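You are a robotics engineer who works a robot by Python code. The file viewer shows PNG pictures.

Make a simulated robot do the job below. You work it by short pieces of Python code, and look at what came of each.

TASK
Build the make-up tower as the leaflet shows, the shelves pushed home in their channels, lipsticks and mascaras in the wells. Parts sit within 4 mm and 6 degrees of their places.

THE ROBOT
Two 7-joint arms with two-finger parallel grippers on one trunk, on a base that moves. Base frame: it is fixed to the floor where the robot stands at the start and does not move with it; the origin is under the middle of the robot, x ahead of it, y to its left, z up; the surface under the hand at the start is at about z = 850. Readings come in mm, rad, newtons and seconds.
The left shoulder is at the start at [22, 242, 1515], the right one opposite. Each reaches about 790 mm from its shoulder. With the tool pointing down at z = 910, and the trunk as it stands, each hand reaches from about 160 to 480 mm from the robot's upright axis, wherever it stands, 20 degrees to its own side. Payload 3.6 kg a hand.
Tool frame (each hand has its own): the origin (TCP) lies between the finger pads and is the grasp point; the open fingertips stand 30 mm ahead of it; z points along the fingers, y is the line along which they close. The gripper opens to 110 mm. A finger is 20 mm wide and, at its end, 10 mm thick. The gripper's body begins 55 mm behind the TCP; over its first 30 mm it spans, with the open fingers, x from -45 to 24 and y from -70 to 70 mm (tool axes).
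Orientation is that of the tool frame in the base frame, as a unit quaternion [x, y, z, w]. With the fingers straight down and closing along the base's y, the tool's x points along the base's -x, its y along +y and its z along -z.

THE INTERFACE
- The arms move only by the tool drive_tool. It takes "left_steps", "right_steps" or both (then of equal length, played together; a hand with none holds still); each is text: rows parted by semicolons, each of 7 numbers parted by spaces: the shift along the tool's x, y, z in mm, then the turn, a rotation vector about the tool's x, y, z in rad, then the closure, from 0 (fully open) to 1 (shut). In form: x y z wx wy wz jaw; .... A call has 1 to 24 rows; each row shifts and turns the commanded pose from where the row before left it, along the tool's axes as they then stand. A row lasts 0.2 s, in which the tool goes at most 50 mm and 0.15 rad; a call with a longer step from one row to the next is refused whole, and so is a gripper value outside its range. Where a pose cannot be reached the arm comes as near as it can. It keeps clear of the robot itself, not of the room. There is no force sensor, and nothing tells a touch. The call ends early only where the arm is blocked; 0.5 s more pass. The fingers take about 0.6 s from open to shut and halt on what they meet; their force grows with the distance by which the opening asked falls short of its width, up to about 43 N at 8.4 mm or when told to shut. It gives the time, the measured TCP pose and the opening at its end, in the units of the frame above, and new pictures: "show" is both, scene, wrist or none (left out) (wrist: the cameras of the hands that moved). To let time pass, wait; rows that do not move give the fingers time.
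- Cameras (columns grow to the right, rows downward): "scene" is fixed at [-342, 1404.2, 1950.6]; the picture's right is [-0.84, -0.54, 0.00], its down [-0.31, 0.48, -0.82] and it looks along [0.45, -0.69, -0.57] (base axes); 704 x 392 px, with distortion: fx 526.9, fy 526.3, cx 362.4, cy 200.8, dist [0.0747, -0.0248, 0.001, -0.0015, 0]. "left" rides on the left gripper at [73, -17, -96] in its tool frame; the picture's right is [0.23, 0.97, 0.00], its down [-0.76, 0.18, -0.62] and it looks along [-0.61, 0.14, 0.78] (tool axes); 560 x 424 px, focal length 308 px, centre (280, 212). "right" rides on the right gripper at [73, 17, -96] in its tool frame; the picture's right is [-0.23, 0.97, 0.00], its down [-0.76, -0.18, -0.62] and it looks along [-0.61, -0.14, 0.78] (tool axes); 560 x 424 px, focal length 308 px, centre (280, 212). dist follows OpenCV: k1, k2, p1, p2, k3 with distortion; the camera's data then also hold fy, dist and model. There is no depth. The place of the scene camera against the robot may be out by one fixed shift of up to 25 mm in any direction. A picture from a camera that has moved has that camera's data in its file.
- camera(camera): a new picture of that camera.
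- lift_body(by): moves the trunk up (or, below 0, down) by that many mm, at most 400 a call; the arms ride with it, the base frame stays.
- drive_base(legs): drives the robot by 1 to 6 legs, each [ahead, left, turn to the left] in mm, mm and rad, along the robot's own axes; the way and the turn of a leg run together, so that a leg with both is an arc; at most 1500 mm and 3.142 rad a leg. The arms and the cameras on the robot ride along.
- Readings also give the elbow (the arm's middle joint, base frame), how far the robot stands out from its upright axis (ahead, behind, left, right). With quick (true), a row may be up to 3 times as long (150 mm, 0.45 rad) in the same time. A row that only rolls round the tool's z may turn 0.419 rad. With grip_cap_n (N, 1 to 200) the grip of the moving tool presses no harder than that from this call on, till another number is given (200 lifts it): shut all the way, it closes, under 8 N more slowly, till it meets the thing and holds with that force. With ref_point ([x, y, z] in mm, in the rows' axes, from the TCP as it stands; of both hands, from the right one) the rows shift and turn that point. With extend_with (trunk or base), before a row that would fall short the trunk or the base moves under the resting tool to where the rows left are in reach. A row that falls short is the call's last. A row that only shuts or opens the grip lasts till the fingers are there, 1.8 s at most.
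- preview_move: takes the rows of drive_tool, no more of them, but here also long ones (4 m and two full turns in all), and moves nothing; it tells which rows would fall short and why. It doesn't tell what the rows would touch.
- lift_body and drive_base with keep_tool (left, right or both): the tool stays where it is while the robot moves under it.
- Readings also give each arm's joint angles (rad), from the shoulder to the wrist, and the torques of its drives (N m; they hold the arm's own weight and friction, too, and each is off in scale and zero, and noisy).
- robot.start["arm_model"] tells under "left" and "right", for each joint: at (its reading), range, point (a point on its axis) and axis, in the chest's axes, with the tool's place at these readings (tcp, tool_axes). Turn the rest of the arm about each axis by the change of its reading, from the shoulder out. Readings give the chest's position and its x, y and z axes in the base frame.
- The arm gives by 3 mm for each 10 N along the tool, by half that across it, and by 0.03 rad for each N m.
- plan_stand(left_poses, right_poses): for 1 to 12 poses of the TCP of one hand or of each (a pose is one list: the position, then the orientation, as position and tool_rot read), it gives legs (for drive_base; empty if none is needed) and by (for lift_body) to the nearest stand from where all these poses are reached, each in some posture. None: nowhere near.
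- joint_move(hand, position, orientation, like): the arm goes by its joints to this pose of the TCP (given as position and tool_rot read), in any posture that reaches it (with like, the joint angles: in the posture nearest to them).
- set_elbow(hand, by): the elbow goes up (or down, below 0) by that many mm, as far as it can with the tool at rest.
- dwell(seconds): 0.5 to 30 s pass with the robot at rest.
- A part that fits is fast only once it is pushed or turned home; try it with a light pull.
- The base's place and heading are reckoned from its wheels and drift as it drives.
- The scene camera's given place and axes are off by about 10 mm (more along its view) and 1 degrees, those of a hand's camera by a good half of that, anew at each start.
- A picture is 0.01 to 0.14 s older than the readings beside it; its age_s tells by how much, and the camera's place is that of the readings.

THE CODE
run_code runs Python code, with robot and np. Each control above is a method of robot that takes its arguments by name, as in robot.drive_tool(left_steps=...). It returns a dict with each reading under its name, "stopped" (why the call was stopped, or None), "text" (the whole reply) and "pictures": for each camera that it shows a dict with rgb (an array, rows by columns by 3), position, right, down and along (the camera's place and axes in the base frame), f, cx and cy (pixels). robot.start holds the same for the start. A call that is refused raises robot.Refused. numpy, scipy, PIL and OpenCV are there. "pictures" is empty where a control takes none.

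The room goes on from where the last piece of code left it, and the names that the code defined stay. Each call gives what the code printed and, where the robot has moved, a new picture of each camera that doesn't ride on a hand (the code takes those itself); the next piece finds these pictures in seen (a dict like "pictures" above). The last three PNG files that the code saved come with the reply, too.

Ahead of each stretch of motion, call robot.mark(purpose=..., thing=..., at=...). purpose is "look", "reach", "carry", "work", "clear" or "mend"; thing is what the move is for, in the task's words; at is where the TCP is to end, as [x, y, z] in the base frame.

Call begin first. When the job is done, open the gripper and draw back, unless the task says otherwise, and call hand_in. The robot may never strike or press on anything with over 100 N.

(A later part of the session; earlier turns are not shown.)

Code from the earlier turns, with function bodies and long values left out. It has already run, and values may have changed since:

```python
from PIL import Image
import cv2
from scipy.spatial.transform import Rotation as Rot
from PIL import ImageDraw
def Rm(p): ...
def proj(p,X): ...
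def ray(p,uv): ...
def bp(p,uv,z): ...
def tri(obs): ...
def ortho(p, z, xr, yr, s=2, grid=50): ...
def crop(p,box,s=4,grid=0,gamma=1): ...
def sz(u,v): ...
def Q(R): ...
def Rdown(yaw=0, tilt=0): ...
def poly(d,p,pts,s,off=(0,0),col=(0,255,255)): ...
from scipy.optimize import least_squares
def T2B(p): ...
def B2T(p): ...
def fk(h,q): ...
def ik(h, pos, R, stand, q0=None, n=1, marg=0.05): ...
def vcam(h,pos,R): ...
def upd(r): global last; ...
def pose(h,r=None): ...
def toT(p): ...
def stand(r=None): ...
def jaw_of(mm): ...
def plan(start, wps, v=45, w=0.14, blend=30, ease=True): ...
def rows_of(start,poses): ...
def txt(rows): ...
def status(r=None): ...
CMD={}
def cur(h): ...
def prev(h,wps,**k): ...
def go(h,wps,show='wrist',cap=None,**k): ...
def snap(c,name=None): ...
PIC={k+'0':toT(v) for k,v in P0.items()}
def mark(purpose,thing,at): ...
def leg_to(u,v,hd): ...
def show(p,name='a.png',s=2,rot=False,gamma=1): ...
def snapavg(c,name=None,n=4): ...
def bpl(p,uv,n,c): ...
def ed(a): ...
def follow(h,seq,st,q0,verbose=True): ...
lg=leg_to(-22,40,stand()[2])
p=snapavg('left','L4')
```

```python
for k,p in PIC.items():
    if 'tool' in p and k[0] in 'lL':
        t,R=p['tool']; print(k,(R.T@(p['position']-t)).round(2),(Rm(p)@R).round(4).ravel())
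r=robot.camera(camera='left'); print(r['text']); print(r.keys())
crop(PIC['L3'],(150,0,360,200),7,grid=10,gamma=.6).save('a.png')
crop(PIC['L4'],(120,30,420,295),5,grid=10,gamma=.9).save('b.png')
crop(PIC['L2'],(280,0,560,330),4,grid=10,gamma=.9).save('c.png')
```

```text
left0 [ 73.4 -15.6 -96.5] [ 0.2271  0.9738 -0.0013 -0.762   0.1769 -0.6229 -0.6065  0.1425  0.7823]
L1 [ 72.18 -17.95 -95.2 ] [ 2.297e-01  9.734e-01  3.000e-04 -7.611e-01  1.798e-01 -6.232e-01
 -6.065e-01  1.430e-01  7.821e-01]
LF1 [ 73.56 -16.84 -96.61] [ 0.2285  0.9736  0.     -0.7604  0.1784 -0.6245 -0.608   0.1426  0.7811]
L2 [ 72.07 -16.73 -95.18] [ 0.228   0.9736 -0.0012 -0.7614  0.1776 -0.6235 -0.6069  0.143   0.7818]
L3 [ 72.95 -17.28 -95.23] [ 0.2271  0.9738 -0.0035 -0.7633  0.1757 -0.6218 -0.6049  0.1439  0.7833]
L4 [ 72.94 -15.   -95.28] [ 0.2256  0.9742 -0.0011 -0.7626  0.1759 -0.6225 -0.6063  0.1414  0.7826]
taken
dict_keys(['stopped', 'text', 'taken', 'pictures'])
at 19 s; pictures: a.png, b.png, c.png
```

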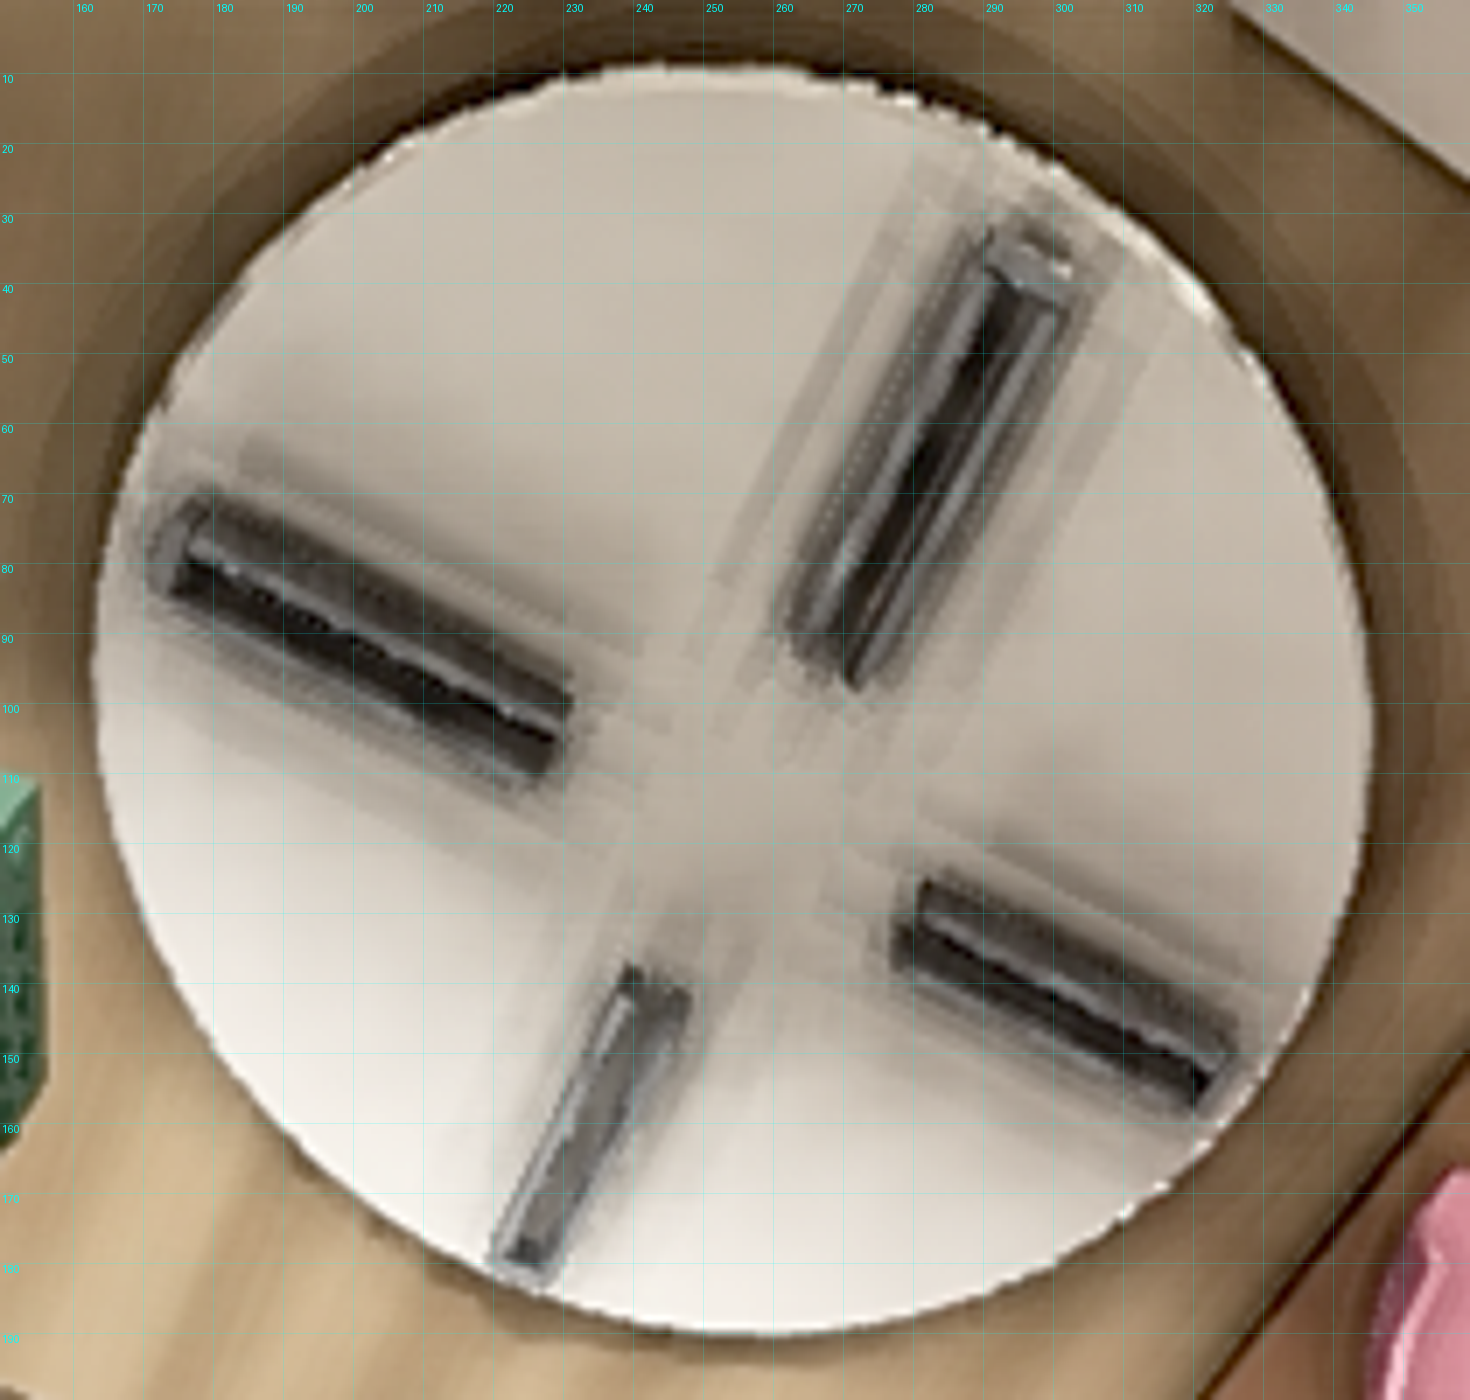

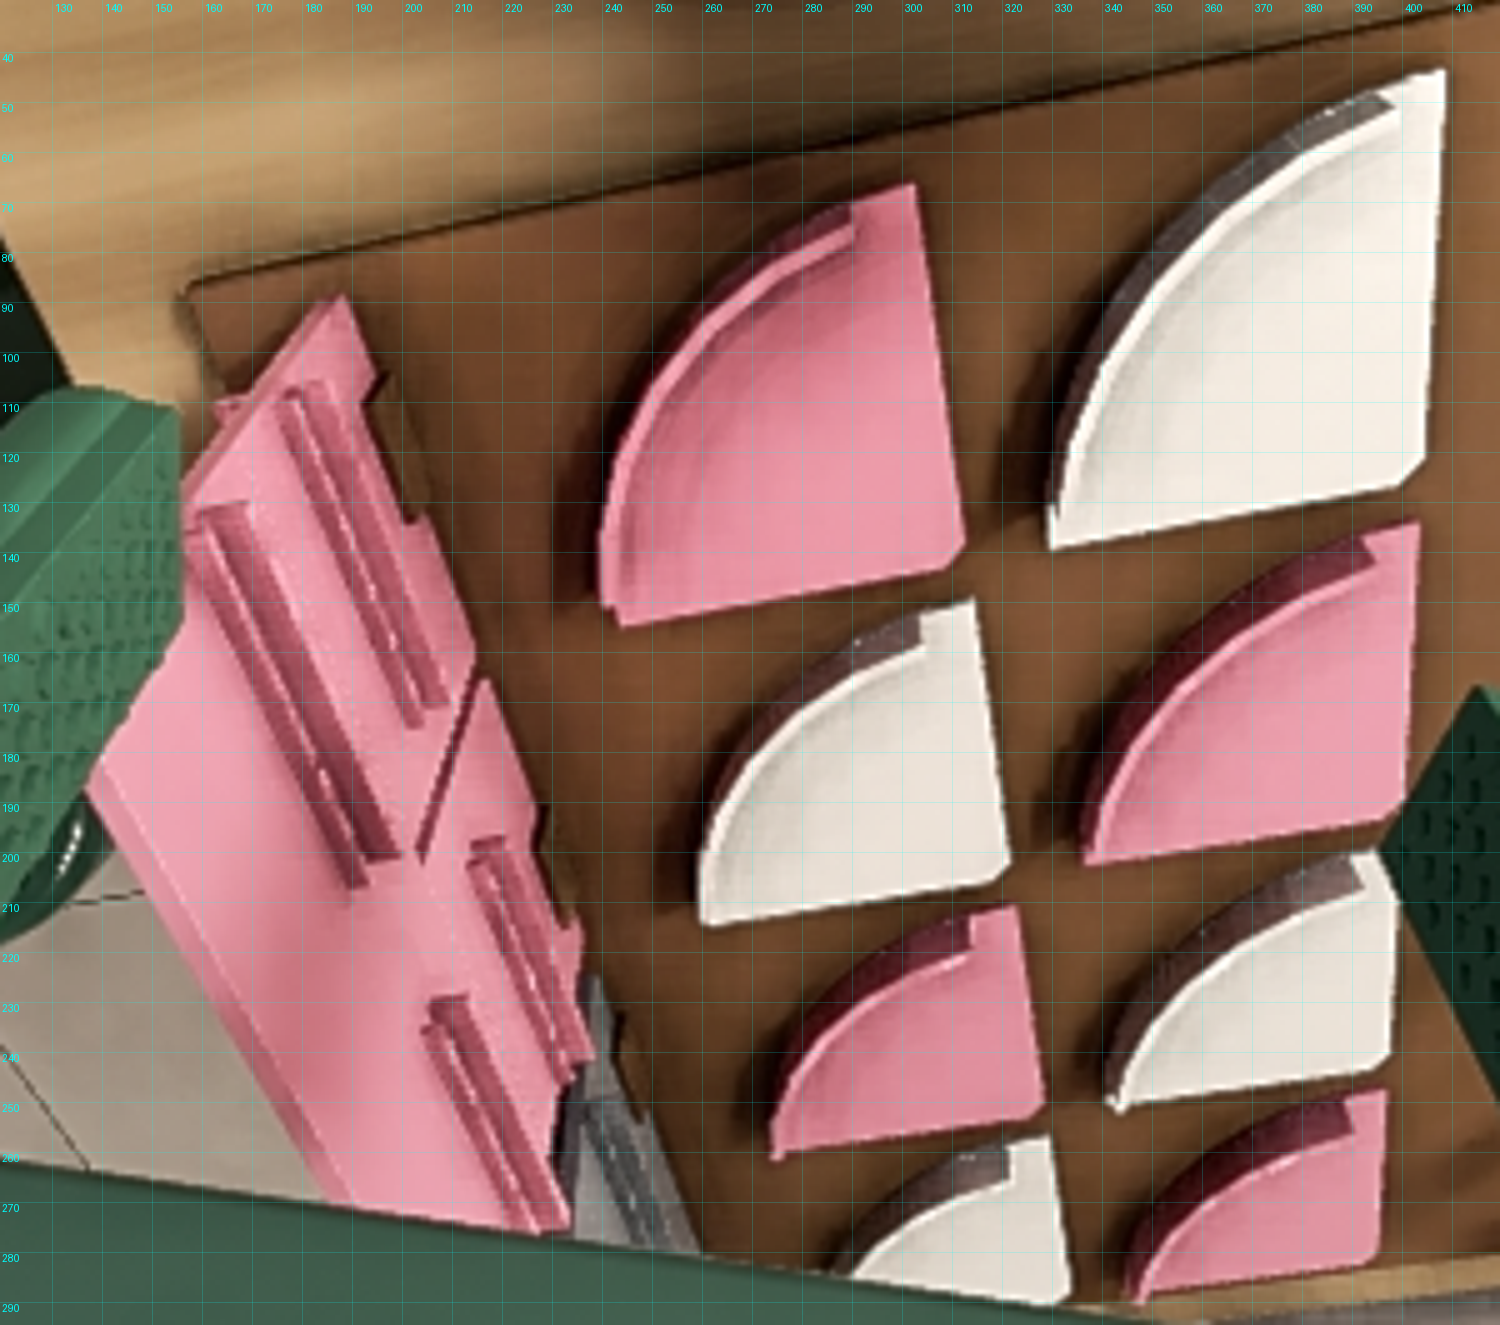

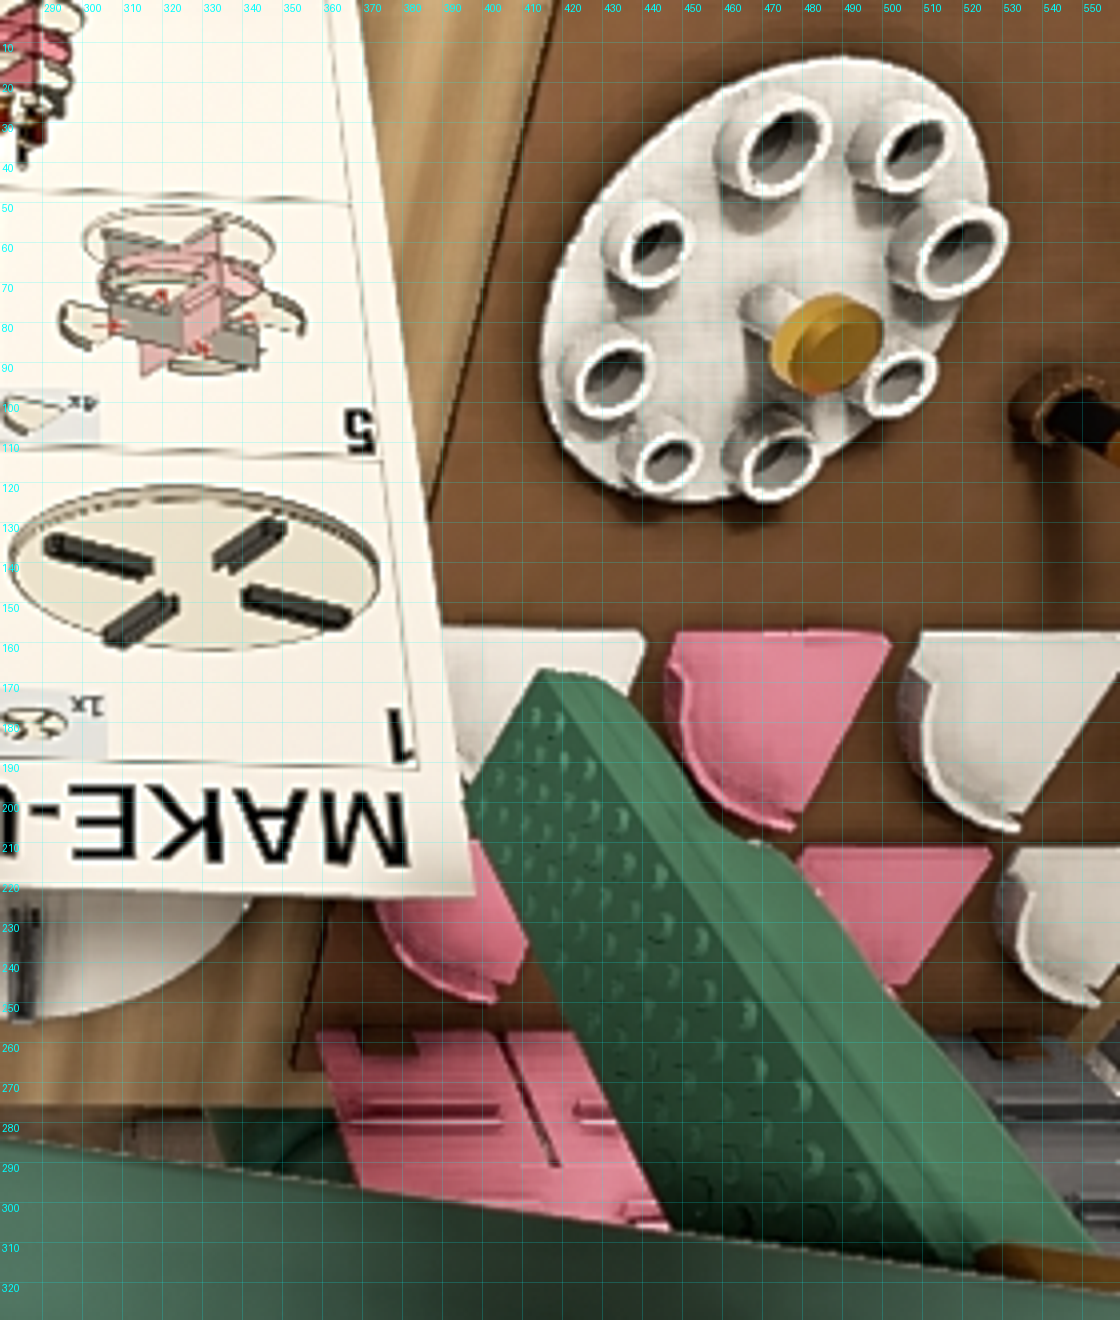

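```python
src='''
import numpy as np, cv2
from scipy.spatial.transform import Rotation as Rot
from scipy.optimize import least_squares
from scipy.ndimage import map_coordinates, gaussian_filter1d
'''
exec(src)
PN=np.array([73,-17,-96.])
RN=Rot.from_matrix(np.mean([Rm(p)@p['tool'][1] for k,p in PIC.items() if k[0] in 'lL'],0)).as_matrix()
rr=np.array([0.228,0.9737,0]); al=np.array([-0.6066,0.1421,0.7822]); rr/=np.linalg.norm(rr); al-=rr*(al@rr); al/=np.linalg.norm(al); RN=np.array([rr,np.cross(al,rr),al])
def rv(w):
    w=np.asarray(w,float); a=np.sqrt(w@w)
    K=np.array([[0,-w[2],w[1]],[w[2],0,-w[0]],[-w[1],w[0],0]])
    return np.eye(3)+K if a<1e-9 else np.eye(3)+np.sin(a)/a*K+(1-np.cos(a))/a/a*K@K
def Rz(a): c,s=np.cos(a),np.sin(a); return np.array([[c,-s,0],[s,c,0],[0,0,1.]])
def toolcam(p):
    R=Rot.from_matrix(Rm(p).T@RN).as_matrix(); return p['position']-R@PN,R
for k,c in [('left0',B2T([386.2,248.7,1186.3])),('LF1',(735,490,1230)),('L3',(520,350,1165)),('L4',(410,200,1140))]:
    t,R=toolcam(PIC[k]); print(k,(t-c).round(1),(PIC[k]['tool'][0]-c).round(1),R[:,2].round(4),PIC[k]['tool'][1][:,2].round(4))
V={}; PR={}
def par(n,v,s,mean=None):
    v=np.atleast_1d(np.array(v,float)); V[n]=v.copy(); PR[n]=(v.copy() if mean is None else np.atleast_1d(np.array(mean,float)),np.broadcast_to(np.array(s,float),v.shape).copy())
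par('ext',np.zeros(6),[6,6,6,.012,.012,.012])
par('od0',np.zeros(3),[10,10,.02]); par('od1',np.zeros(3),[10,10,.02])
STAND={}
def addpic(k,od=None,sp=.6,sr=.0015):
    p=PIC[k]; t1,R1=toolcam(p); t2,R2=p['tool']
    p['est']=((t1+t2)/2,R1@rv(.5*Rot.from_matrix(R1.T@R2).as_rotvec())); STAND[k]=od
    par('n_'+k,np.zeros(6),[sp]*3+[sr]*3)
def toolof(k,v=None):
    v=v or V; t,R=PIC[k]['est']; n=v['n_'+k]; t=t+n[:3]; R=rv(n[3:])@R
    if STAND[k]:
        o=v[STAND[k]]; Z=Rz(o[2]); t=Z@t+[o[0],o[1],0]; R=Z@R
    return t,R
def camat(t,R,v=None):
    v=v or V; e=v['ext']; M=RN@(R@rv(e[3:])).T
    return dict(position=t+R@(PN+e[:3]),right=M[0],down=M[1],along=M[2],f=307.5,cx=280.,cy=212.)
def cam(k,v=None):
    if k=='tool': return camat(np.zeros(3),np.eye(3),v)
    c=camat(*toolof(k,v),v); c['rgb']=PIC[k]['rgb']; return c
OBS={}   # name -> (pic, fn(v)->Nx3, uv, normals or None, sigma)
def solve(free=None,obs=None,quiet=False):
    names=list(V) if free is None else list(free); ob=[OBS[o] for o in (OBS if obs is None else obs)]
    sz_=[len(V[n]) for n in names]; off=np.r_[0,np.cumsum(sz_)]; sig=np.concatenate([PR[n][1] for n in names]); mu=np.concatenate([PR[n][0] for n in names])
    class Tr(dict):
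        def __getitem__(s,k): s.used.add(k); return dict.__getitem__(s,k)
    def res(o,v):
        k,fn,uv,nr,s=o; d=proj(cam(k,v),fn(v))-uv
        return (d.ravel() if nr is None else (d*nr).sum(1))/s
    deps=[]
    for o in ob:
        t=Tr(V); t.used=set(); res(o,t); deps.append(t.used)
    for it in range(12):
        r0=[res(o,V) for o in ob]; ro=np.r_[0,np.cumsum([len(x) for x in r0])]; J=np.zeros((ro[-1],off[-1]))
        for i,n in enumerate(names):
            use=[j for j in range(len(ob)) if n in deps[j]]
            for c in range(sz_[i]):
                h=min(PR[n][1][c]*1e-3,1e-3); V[n][c]+=h
                for j in use: J[ro[j]:ro[j+1],off[i]+c]=(res(ob[j],V)-r0[j])/h
                V[n][c]-=h
        r=np.concatenate(r0); w=1/(1+(r/(2.0 if it>1 else 20))**2); x=np.concatenate([V[n] for n in names])
        H=J.T@(J*w[:,None])+np.diag(1/sig**2); g=J.T@(w*r)+(x-mu)/sig**2; dx=-np.linalg.solve(H,g)
        for i,n in enumerate(names): V[n]=V[n]+dx[off[i]:off[i+1]]
        if it>2 and np.abs(dx/np.sqrt(np.diag(np.linalg.inv(H)))).max()<.03: break
    sd=np.sqrt(np.diag(np.linalg.inv(H))); global SD
    SD={n:sd[off[i]:off[i+1]] for i,n in enumerate(names)}
    if not quiet: print('iters',it,'n',len(r),'rms',np.sqrt(np.mean(r**2)).round(2),'med',np.median(abs(r)).round(2))
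def rep(*ns):
    for n in ns: print(n,np.round(V[n],4 if n[:2] in('ex','od','n_') else 3).tolist(),'+-',np.round(SD.get(n,0),3).tolist() if n in SD else '')
addpic('left0','od0'); addpic('L1','od1'); addpic('LF1','od1')
for k in ['L2','L3','L4']: addpic(k)
# shelf frame: origin at the (virtual) apex, edge A along +y(v), edge B along -x(u)
par('zs',857,6); par('Ls',93,10)
SH=['N0','N1','N2','N3','F0','F1','F2','F3']
for s in SH: par(s,[415+(120 if s[0]=='F' else 0),95-107*int(s[1]),0],[30,30,.05])
def shp(s,loc):
    return lambda v: np.array(loc(v),float).reshape(-1,3)@Rz(v[s][2]).T+[v[s][0],v[s][1],v['zs'][0]]
cA=lambda v:[0,v['Ls'][0],0]; cB=lambda v:[-v['Ls'][0],0,0]
man={'L4':dict(N0A=(302.3,66.1),N0B=(243.5,154.9),F0A=(408.5,43.3),F0B=(329.5,139.3),N1A=(314.3,149.1),N1B=(259.7,214.7),F1A=(403.5,133.7),F1B=(336.3,202.7),N2A=(322.9,210.5),F3A=(396.9,247.3),N3A=(329.5,256.3)),
'L2':dict(F1A=(448.5,157.3),F2A=(509.8,157.5),N2A=(480.3,211.5),N3A=(532.5,211.5)),
'L3':dict(F0A=(413,97),F1A=(469.5,133.5),F2A=(518,165),N0A=(357.5,166.5)),
'L1':dict(F0B=(299.3,39.7),F0A=(402.7,63.7),F1B=(230.7,89.5),F1A=(327.7,108.9),F2B=(172.7,130.9),F2A=(264.7,147.5),F3A=(210.7,180.1),N1A=(281.9,28.3),N2A=(213.1,79.9)),
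'left0':dict(F0B=(198.5,55.5),F0A=(271.2,131.5),F1B=(110.8,49.5),F1A=(197.2,127.5),F2B=(20.5,42.5),F3A=(44.2,117.5),N0A=(275.8,41.8),N1A=(187.5,35.2),N2A=(96.5,28.5))}
for k,d in man.items():
    for n,uv in d.items(): OBS['m'+k+n]=(k,shp(n[:2],cA if n[2]=='A' else cB),np.array([uv]),None,.6)
par('fw',9.3,1)
OBS['fing']=('tool',lambda v:np.array([[v['fw'][0],-55,30],[-v['fw'][0],-55,30],[-v['fw'][0],55,30],[v['fw'][0],55,30]]),np.array([(155,111),(156,154),(396,200),(415,167.5)]),None,1.)
solve(); rep('ext','od0','od1','zs','Ls','fw',*SH)
```

```text
left0 [-0.2  1.5  0.5] [0. 0. 0.] [-2.0e-04  1.3e-03 -1.0e+00] [ 0.  0. -1.]
LF1 [0.1 1.3 0.7] [-0.2  1.7 -0.1] [-7.0e-04 -4.3e-03 -1.0e+00] [ 0.0012 -0.0043 -1.    ]
L3 [0.6 3.1 0.1] [0.4 3.  1. ] [ 0.0071 -0.0021 -1.    ] [ 4.e-03  2.e-04 -1.e+00]
L4 [ 0.3 -0.1 -0.3] [-1.4  0.8  0.5] [ 0.0011  0.0049 -1.    ] [-1.0e-04  4.5e-03 -1.0e+00]
iters 3 n 82 rms 0.36 med 0.19
ext [-10.1909, -2.3091, 9.3735, -0.0099, -0.0031, 0.0004] +- [0.546, 0.441, 0.545, 0.002, 0.004, 0.003]
od0 [-1.6101, -0.5828, -0.0206] +- [1.944, 2.132, 0.003]
od1 [1.2661, -0.2418, 0.0012] +- [1.606, 2.307, 0.004]
zs [857.218] +- [2.367]
Ls [94.013] +- [0.564]
fw [9.279] +- [0.232]
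N0 [427.308, 80.45, -0.011] +- [1.106, 1.24, 0.008]
N1 [424.406, -24.355, -0.031] +- [1.317, 1.677, 0.01]
N2 [425.939, -129.318, -0.003] +- [4.797, 2.156, 0.049]
N3 [424.872, -231.854, -0.003] +- [4.908, 2.688, 0.049]
F0 [542.701, 79.541, -0.007] +- [1.07, 1.117, 0.006]
F1 [541.859, -25.463, -0.006] +- [1.22, 1.542, 0.006]
F2 [540.482, -130.636, -0.008] +- [1.554, 2.027, 0.009]
F3 [539.389, -234.831, -0.001] +- [4.895, 2.636, 0.049]
at 19 s; pictures: none, as the robot has not moved
```

```python
def gmask(op):
    m=np.zeros((424,560),np.uint8); c=cam('tool')
    cv2.fillPoly(m,[np.int32([[0,241],[560,319],[560,424],[0,424]])],1)
    for s in (-1,1):
        for z0,z1,t in [(-50,32,12),(-50,8,19)]:
            pts=[[x,s*y,z] for x in(-11,11) for y in(op/2-1,op/2+t) for z in(z0,z1)]
            cv2.fillConvexPoly(m,cv2.convexHull(proj(c,pts).astype(np.int32)),1)
    return cv2.dilate(m,np.ones((5,5),np.uint8))
def seg(a,b,n,m=0.):
    a=np.array(a,float); b=np.array(b,float); t=np.linspace(m,1-m,n)[:,None]; return a+(b-a)*t
def arc(r,a0,a1,n,z=0,c=(0,0)):
    t=np.radians(np.linspace(a0,a1,n)); return np.c_[c[0]+r*np.cos(t),c[1]+r*np.sin(t),np.full(n,z)]
def edge(name,k,fn,w=3,pol=0,sig=.5,thr=6,sel=None,feat=None,img=None):
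    # pol=+1: feature grows toward the left-hand normal of the curve in the picture; 0: any colour step
    c=cam(k); p=PIC[k] if img is None else PIC[img]; X=fn(V); uv=proj(c,X); t=np.gradient(uv,axis=0); t/=np.linalg.norm(t,axis=1)[:,None]+1e-9; nr=np.c_[t[:,1],-t[:,0]]
    if 'mask' not in p: p['mask']=gmask(p.get('open',110))
    ok=(uv[:,0]>w+2)&(uv[:,0]<557-w)&(uv[:,1]>w+1)&(uv[:,1]<421-w)&((X-c['position'])@c['along']>10)
    ok[ok]&=p['mask'][uv[ok,1].round().astype(int),uv[ok,0].round().astype(int)]==0
    if sel is not None: ok&=sel(X,c)
    s=np.arange(-w-1.5,w+1.51,.25); a=p['rgb'].astype(float); chans=[a[...,i] for i in range(3)] if feat is None else [a@np.array(feat,float)]
    keep=[];out=[]
    for i in np.where(ok)[0]:
        pr=[]
        for ch in chans:
            q=np.mean([map_coordinates(ch,(uv[i]+s[:,None]*nr[i]+d*t[i])[:,::-1].T,order=1,mode='nearest') for d in(-1,0,1)],0)
            pr.append(gaussian_filter1d(q,2.,order=1)*4)
        pr=np.array(pr); g=np.sqrt((pr**2).mean(0)) if pol==0 else pol*pr.mean(0)
        j=6+np.argmax(g[6:-6])
        if g[j]<thr or g[j]<g[j-1] or g[j]<g[j+1]: continue
        d=s[j]+.25*.5*(g[j-1]-g[j+1])/(g[j-1]-2*g[j]+g[j+1]-1e-9); keep.append(i); out.append(uv[i]+d*nr[i])
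    OBS.pop(name+'@'+k,None)
    if len(keep)>=2:
        keep=np.array(keep); OBS[name+'@'+k]=(k,lambda v,keep=keep:fn(v)[keep],np.array(out),nr[keep],sig)
    return len(keep)
def overlay(k,curves,box=None,s=3,name='a.png',gamma=1,pts=True,c=None,col=(0,255,0,200)):
    c=c or cam(k); box=box or (0,0,560,330); im=crop(PIC[k],box,s,gamma=gamma); d=ImageDraw.Draw(im,'RGBA'); o=np.array(box[:2])
    for X in curves:
        X=np.array(X,float)
        if ((X-c['position'])@c['along']).min()<5: continue
        d.line([tuple(x) for x in (proj(c,X)-o+.5)*s],fill=col,width=1)
    if pts:
        for n,ob in OBS.items():
            if ob[0]==k:
                for x in (ob[2]-o+.5)*s: d.ellipse([x[0]-1.2,x[1]-1.2,x[0]+1.2,x[1]+1.2],fill=(0,0,255,255))
    if name: im.save(name)
    return im
def away(n): return lambda X,c:((X-c['position'])@np.array(n,float))>0
def shelf_edges(k,s,w=2):
    Z=Rz(V[s][2])
    edge(s+'A',k,shp(s,lambda v:seg([0,10,0],[0,86,0],10)),w,sel=away(Z@[1,0,0]),sig=.4)
    edge(s+'B',k,shp(s,lambda v:seg([-10,0,0],[-86,0,0],10)),w,sel=away(Z@[0,-1,0]),sig=.4)
for k in ['left0','L1','L2','L3','L4']:
    for s in SH:
        if k=='L2' and s in('N0','F0'): continue
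        shelf_edges(k,s,3)
# disc
par('disc',[425,345,868,117],[30,30,15,10]); par('dyaw',0,.1)
dcirc=lambda v:arc(v['disc'][3],0,355,72,v['disc'][2],v['disc'][:2])
def daway(X,c): return (((X-c['position'])[:,:2]*(X[:,:2]-V['disc'][:2])).sum(1)/117)>-20
pts=np.array([bp(cam('L3'),uv,868) for uv in [(163,95),(250,9),(345.3,103),(257,190)]]); 
f=least_squares(lambda x:np.linalg.norm(pts[:,:2]-x[:2],axis=1)-x[2],[425,345,117]); print(f.x); V['disc']=np.r_[f.x[:2],868,f.x[2]]
for w in (7,3,2):
    for k in ['left0','L3']: edge('disc',k,dcirc,w,pol=0,sel=daway,sig=.4)
    for k in ['LF1','L2']: edge('disc',k,dcirc,w,pol=0,sel=lambda X,c:X[:,0]<V['disc'][0]-50,sig=.4)
    solve()
for k in ['left0','L1','L2','L3','L4']:
    for s in SH:
        if k=='L2' and s in('N0','F0'): continue
        shelf_edges(k,s,1.5)
solve(); rep('ext','od0','od1','zs','Ls','fw','disc',*SH,*[n for n in V if n[:2]=='n_'])
def shelf_curves(): return [shp(s,lambda v:np.r_[[[0,0,0]],arc(v['Ls'][0],90,180,12),[[0,0,0]]])(V) for s in SH]
overlay('L4',shelf_curves()+[dcirc(V)],name='a.png'); overlay('L3',shelf_curves()+[dcirc(V)],name='b.png'); overlay('left0',shelf_curves()+[dcirc(V)],name='c.png')
```

```text
[431.3546894  341.45818511 114.56476756]
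iters 5 n 626 rms 0.6 med 0.2
iters 5 n 625 rms 0.59 med 0.2
iters 5 n 624 rms 0.48 med 0.2
iters 5 n 628 rms 0.48 med 0.2
ext [-9.7011, -2.1209, 9.4368, -0.0072, -0.0066, -0.0021] +- [0.35, 0.307, 0.493, 0.001, 0.001, 0.002]
od0 [-3.213, 0.5955, -0.021] +- [1.181, 1.322, 0.002]
od1 [0.506, 0.6624, 0.0001] +- [0.978, 1.215, 0.002]
zs [857.52] +- [1.268]
Ls [94.393] +- [0.304]
fw [9.313] +- [0.234]
disc [429.163, 341.131, 865.485, 115.483] +- [0.742, 0.565, 1.227, 0.35]
N0 [426.831, 80.131, -0.008] +- [0.72, 0.789, 0.004]
N1 [426.067, -25.144, -0.008] +- [0.894, 1.024, 0.004]
N2 [425.184, -130.28, -0.008] +- [1.115, 1.294, 0.004]
N3 [425.097, -234.424, 0.003] +- [1.441, 1.74, 0.009]
F0 [542.099, 79.193, -0.007] +- [0.656, 0.794, 0.004]
F1 [541.288, -25.842, -0.005] +- [0.832, 1.034, 0.004]
F2 [540.462, -131.228, -0.006] +- [1.057, 1.297, 0.004]
F3 [539.374, -236.028, -0.007] +- [1.333, 1.602, 0.006]
n_left0 [-0.0116, 0.0019, -0.3256, -0.0006, 0.0, -0.0001] +- [0.599, 0.599, 0.376, 0.001, 0.001, 0.001]
n_L1 [-0.1243, 0.0511, -0.0526, 0.0009, -0.0003, 0.0002] +- [0.581, 0.572, 0.434, 0.001, 0.001, 0.001]
n_LF1 [0.1262, -0.0487, -0.1045, -0.0, -0.0006, 0.0002] +- [0.582, 0.572, 0.573, 0.001, 0.001, 0.001]
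n_L2 [-0.1399, 0.0824, 0.4035, 0.0003, 0.0012, 0.0003] +- [0.549, 0.52, 0.489, 0.001, 0.001, 0.001]
n_L3 [0.0652, -0.2074, 0.0958, 0.0002, -0.0002, -0.0001] +- [0.491, 0.441, 0.437, 0.001, 0.001, 0.001]
n_L4 [0.0562, 0.1619, -0.0178, -0.0001, -0.0002, -0.0001] +- [0.52, 0.478, 0.446, 0.001, 0.001, 0.001]
at 19 s; pictures: a.png, b.png, c.png
```

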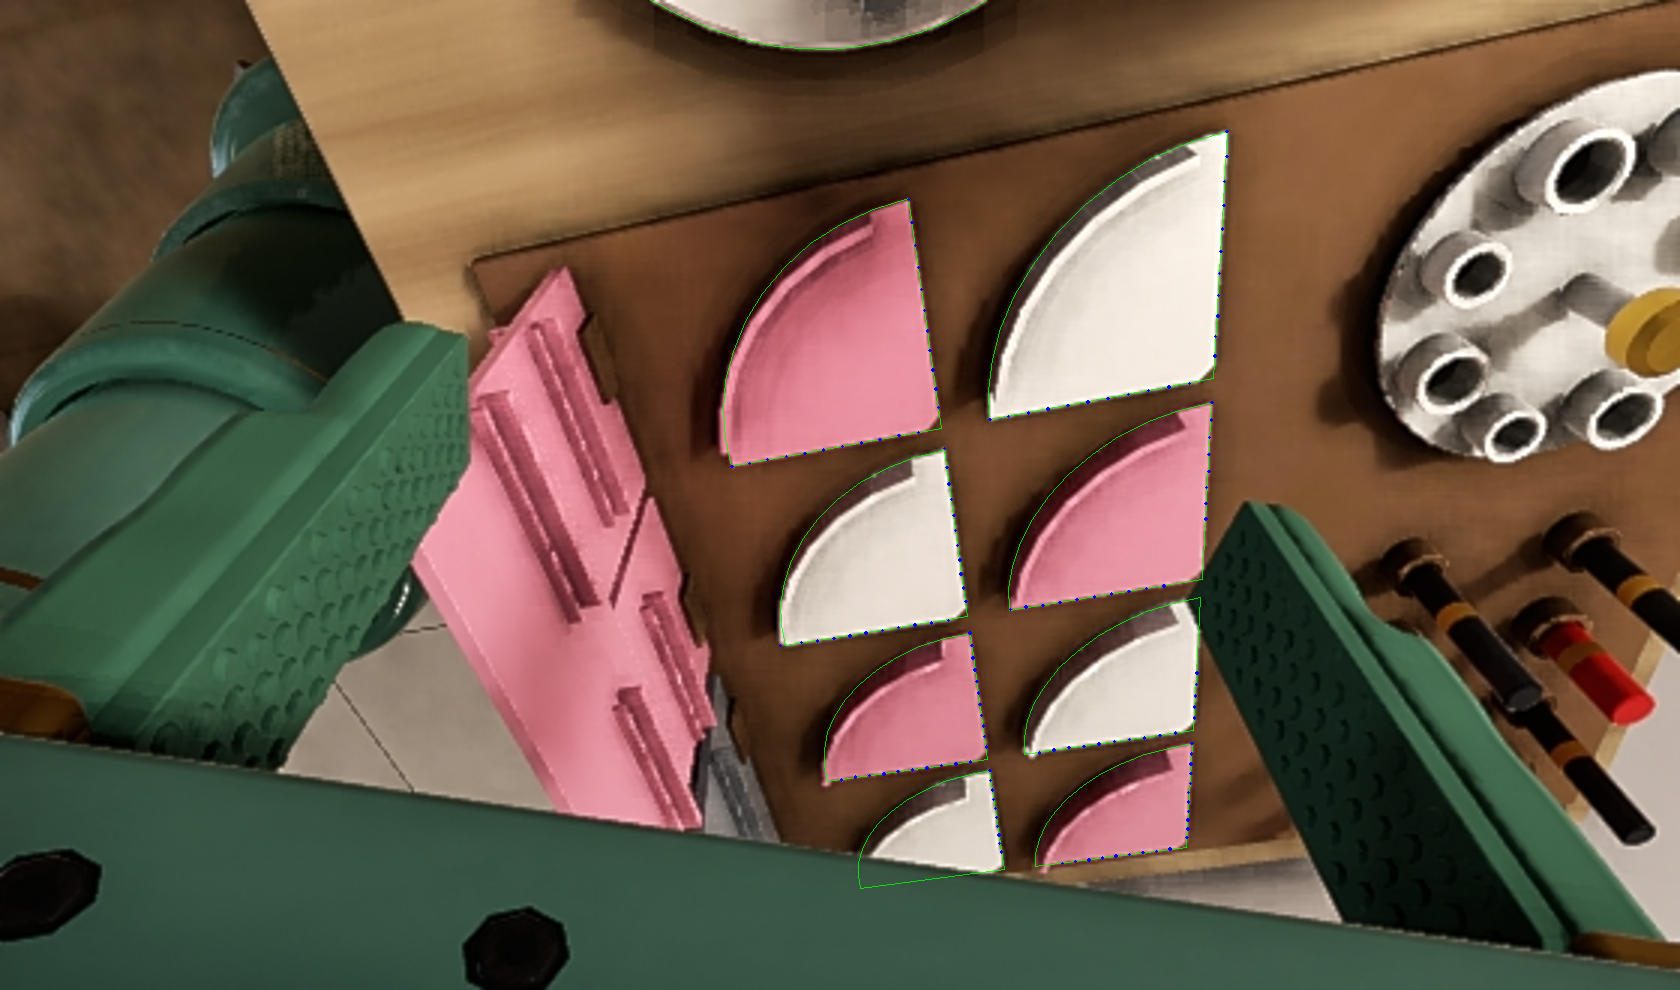

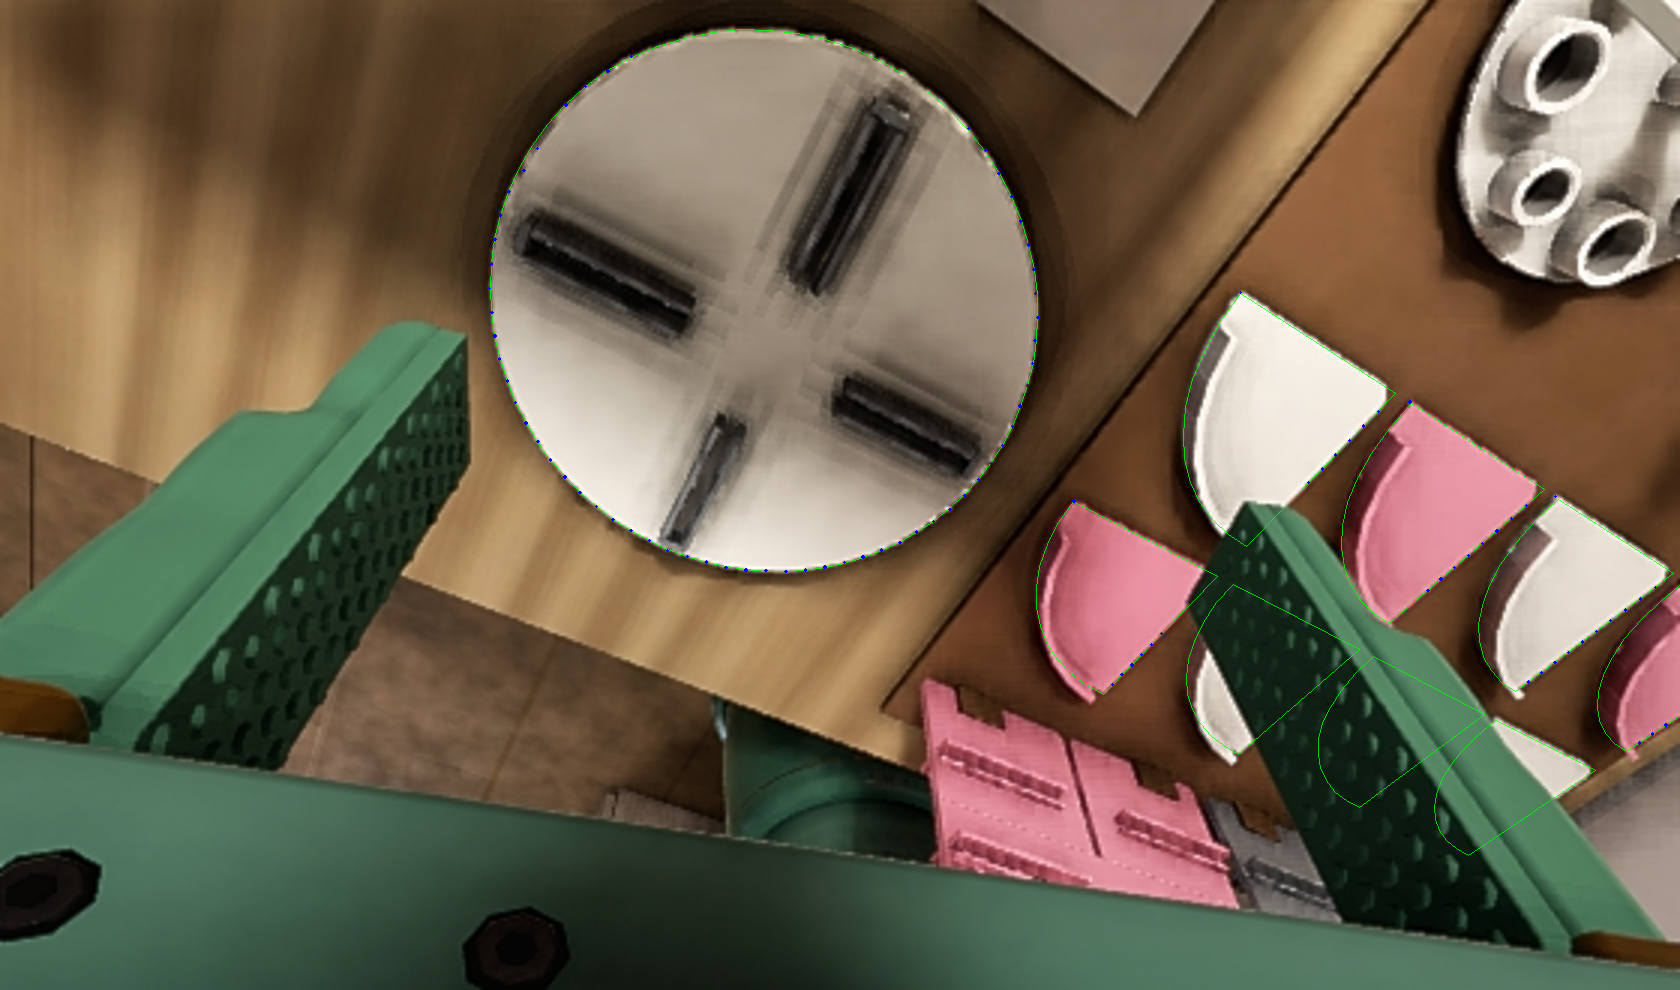

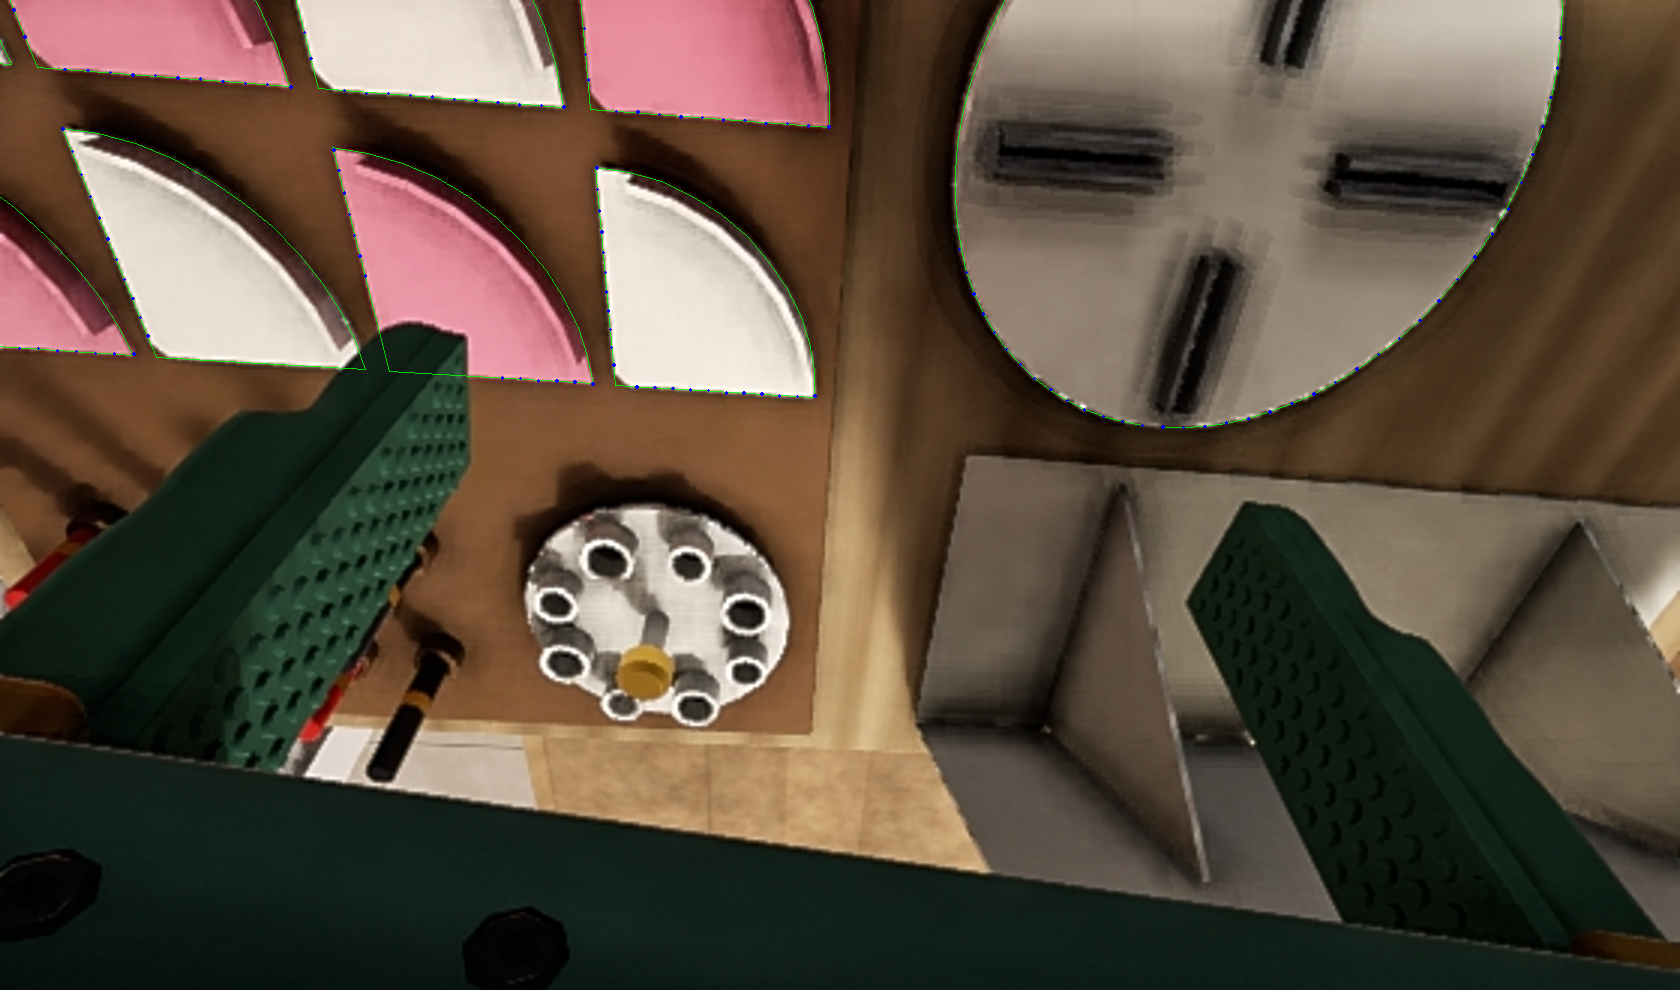

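```python
print(tri([(cam('L4'),(188.3,88.3)),(cam('L3'),(309,226)),(cam('L2'),(358.3,257.3))]))
print(tri([(cam('L4'),(203.5,202)),(cam('L3'),(366,285)),(cam('L2'),(418,291))]))
def rect(c,o,e1,e2,r1,r2,s=4,grid=10,gamma=1,lab=2):
    # plane picture: right = e1, up = e2
    a=np.arange(r1[0],r1[1],1/s); b=np.arange(r2[1],r2[0],-1/s); A,Bq=np.meshgrid(a,b)
    W=np.array(o,float)+A.reshape(-1,1)*np.array(e1,float)+Bq.reshape(-1,1)*np.array(e2,float)
    uv=proj(c,W); uv[(W-c['position'])@c['along']<1]=-10; uv=uv.reshape(A.shape+(2,)).astype(np.float32)
    im=cv2.remap(c['rgb'],uv[...,0],uv[...,1],cv2.INTER_CUBIC); im=Image.fromarray((255*(im/255.)**gamma).astype(np.uint8)); d=ImageDraw.Draw(im,'RGBA')
    if grid:
        for x in np.arange(np.ceil(r1[0]/grid)*grid,r1[1],grid):
            d.line([((x-r1[0])*s,0),((x-r1[0])*s,im.height)],fill=(0,255,255,50))
            if round(x/grid)%lab==0: d.text(((x-r1[0])*s+2,2),'%d'%x,fill=(0,255,255))
        for y in np.arange(np.ceil(r2[0]/grid)*grid,r2[1],grid):
            d.line([(0,(r2[1]-y)*s),(im.width,(r2[1]-y)*s)],fill=(0,255,255,50))
            if round(y/grid)%lab==0: d.text((2,(r2[1]-y)*s),'%d'%y,fill=(0,255,255))
    return im
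def stack(ims,name,hor=False):
    W=(sum if hor else max)(i.width for i in ims); H=(max if hor else sum)(i.height for i in ims); o=Image.new('RGB',(W,H)); x=0
    for i in ims: o.paste(i,(x,0) if hor else (0,x)); x+=i.width if hor else i.height
    o.save(name)
X0=tri([(cam('L4'),(188.3,88.3)),(cam('L3'),(309,226)),(cam('L2'),(358.3,257.3))])[0]
e1=np.array([np.sin(.007),np.cos(.007),0])
rect(cam('L4'),X0,e1,(0,0,1),(-230,20),(-15,200),5).save('a.png')
stack([rect(cam(k),X0,e1,(0,0,1),(-440,20),(-15,130),3.5,gamma=.8) for k in ['L3','L2']],'b.png')
rect(PIC['right0'],X0+[-6,10,0],e1,(0,0,1),(-450,20),(-15,200),3.5,gamma=.6).save('c.png')
```

```text
(array([294.06471993, 177.57538567, 856.75704179]), [array([ 0.3, -0.3]), array([-0.8, -0.2]), array([0.8, 0.2])])
(array([292.18116772,  77.18396935, 944.56111548]), [array([-0.1, -1. ]), array([-0.2,  0.1]), array([0.7, 0.2])])
at 19 s; pictures: a.png, b.png, c.png
```

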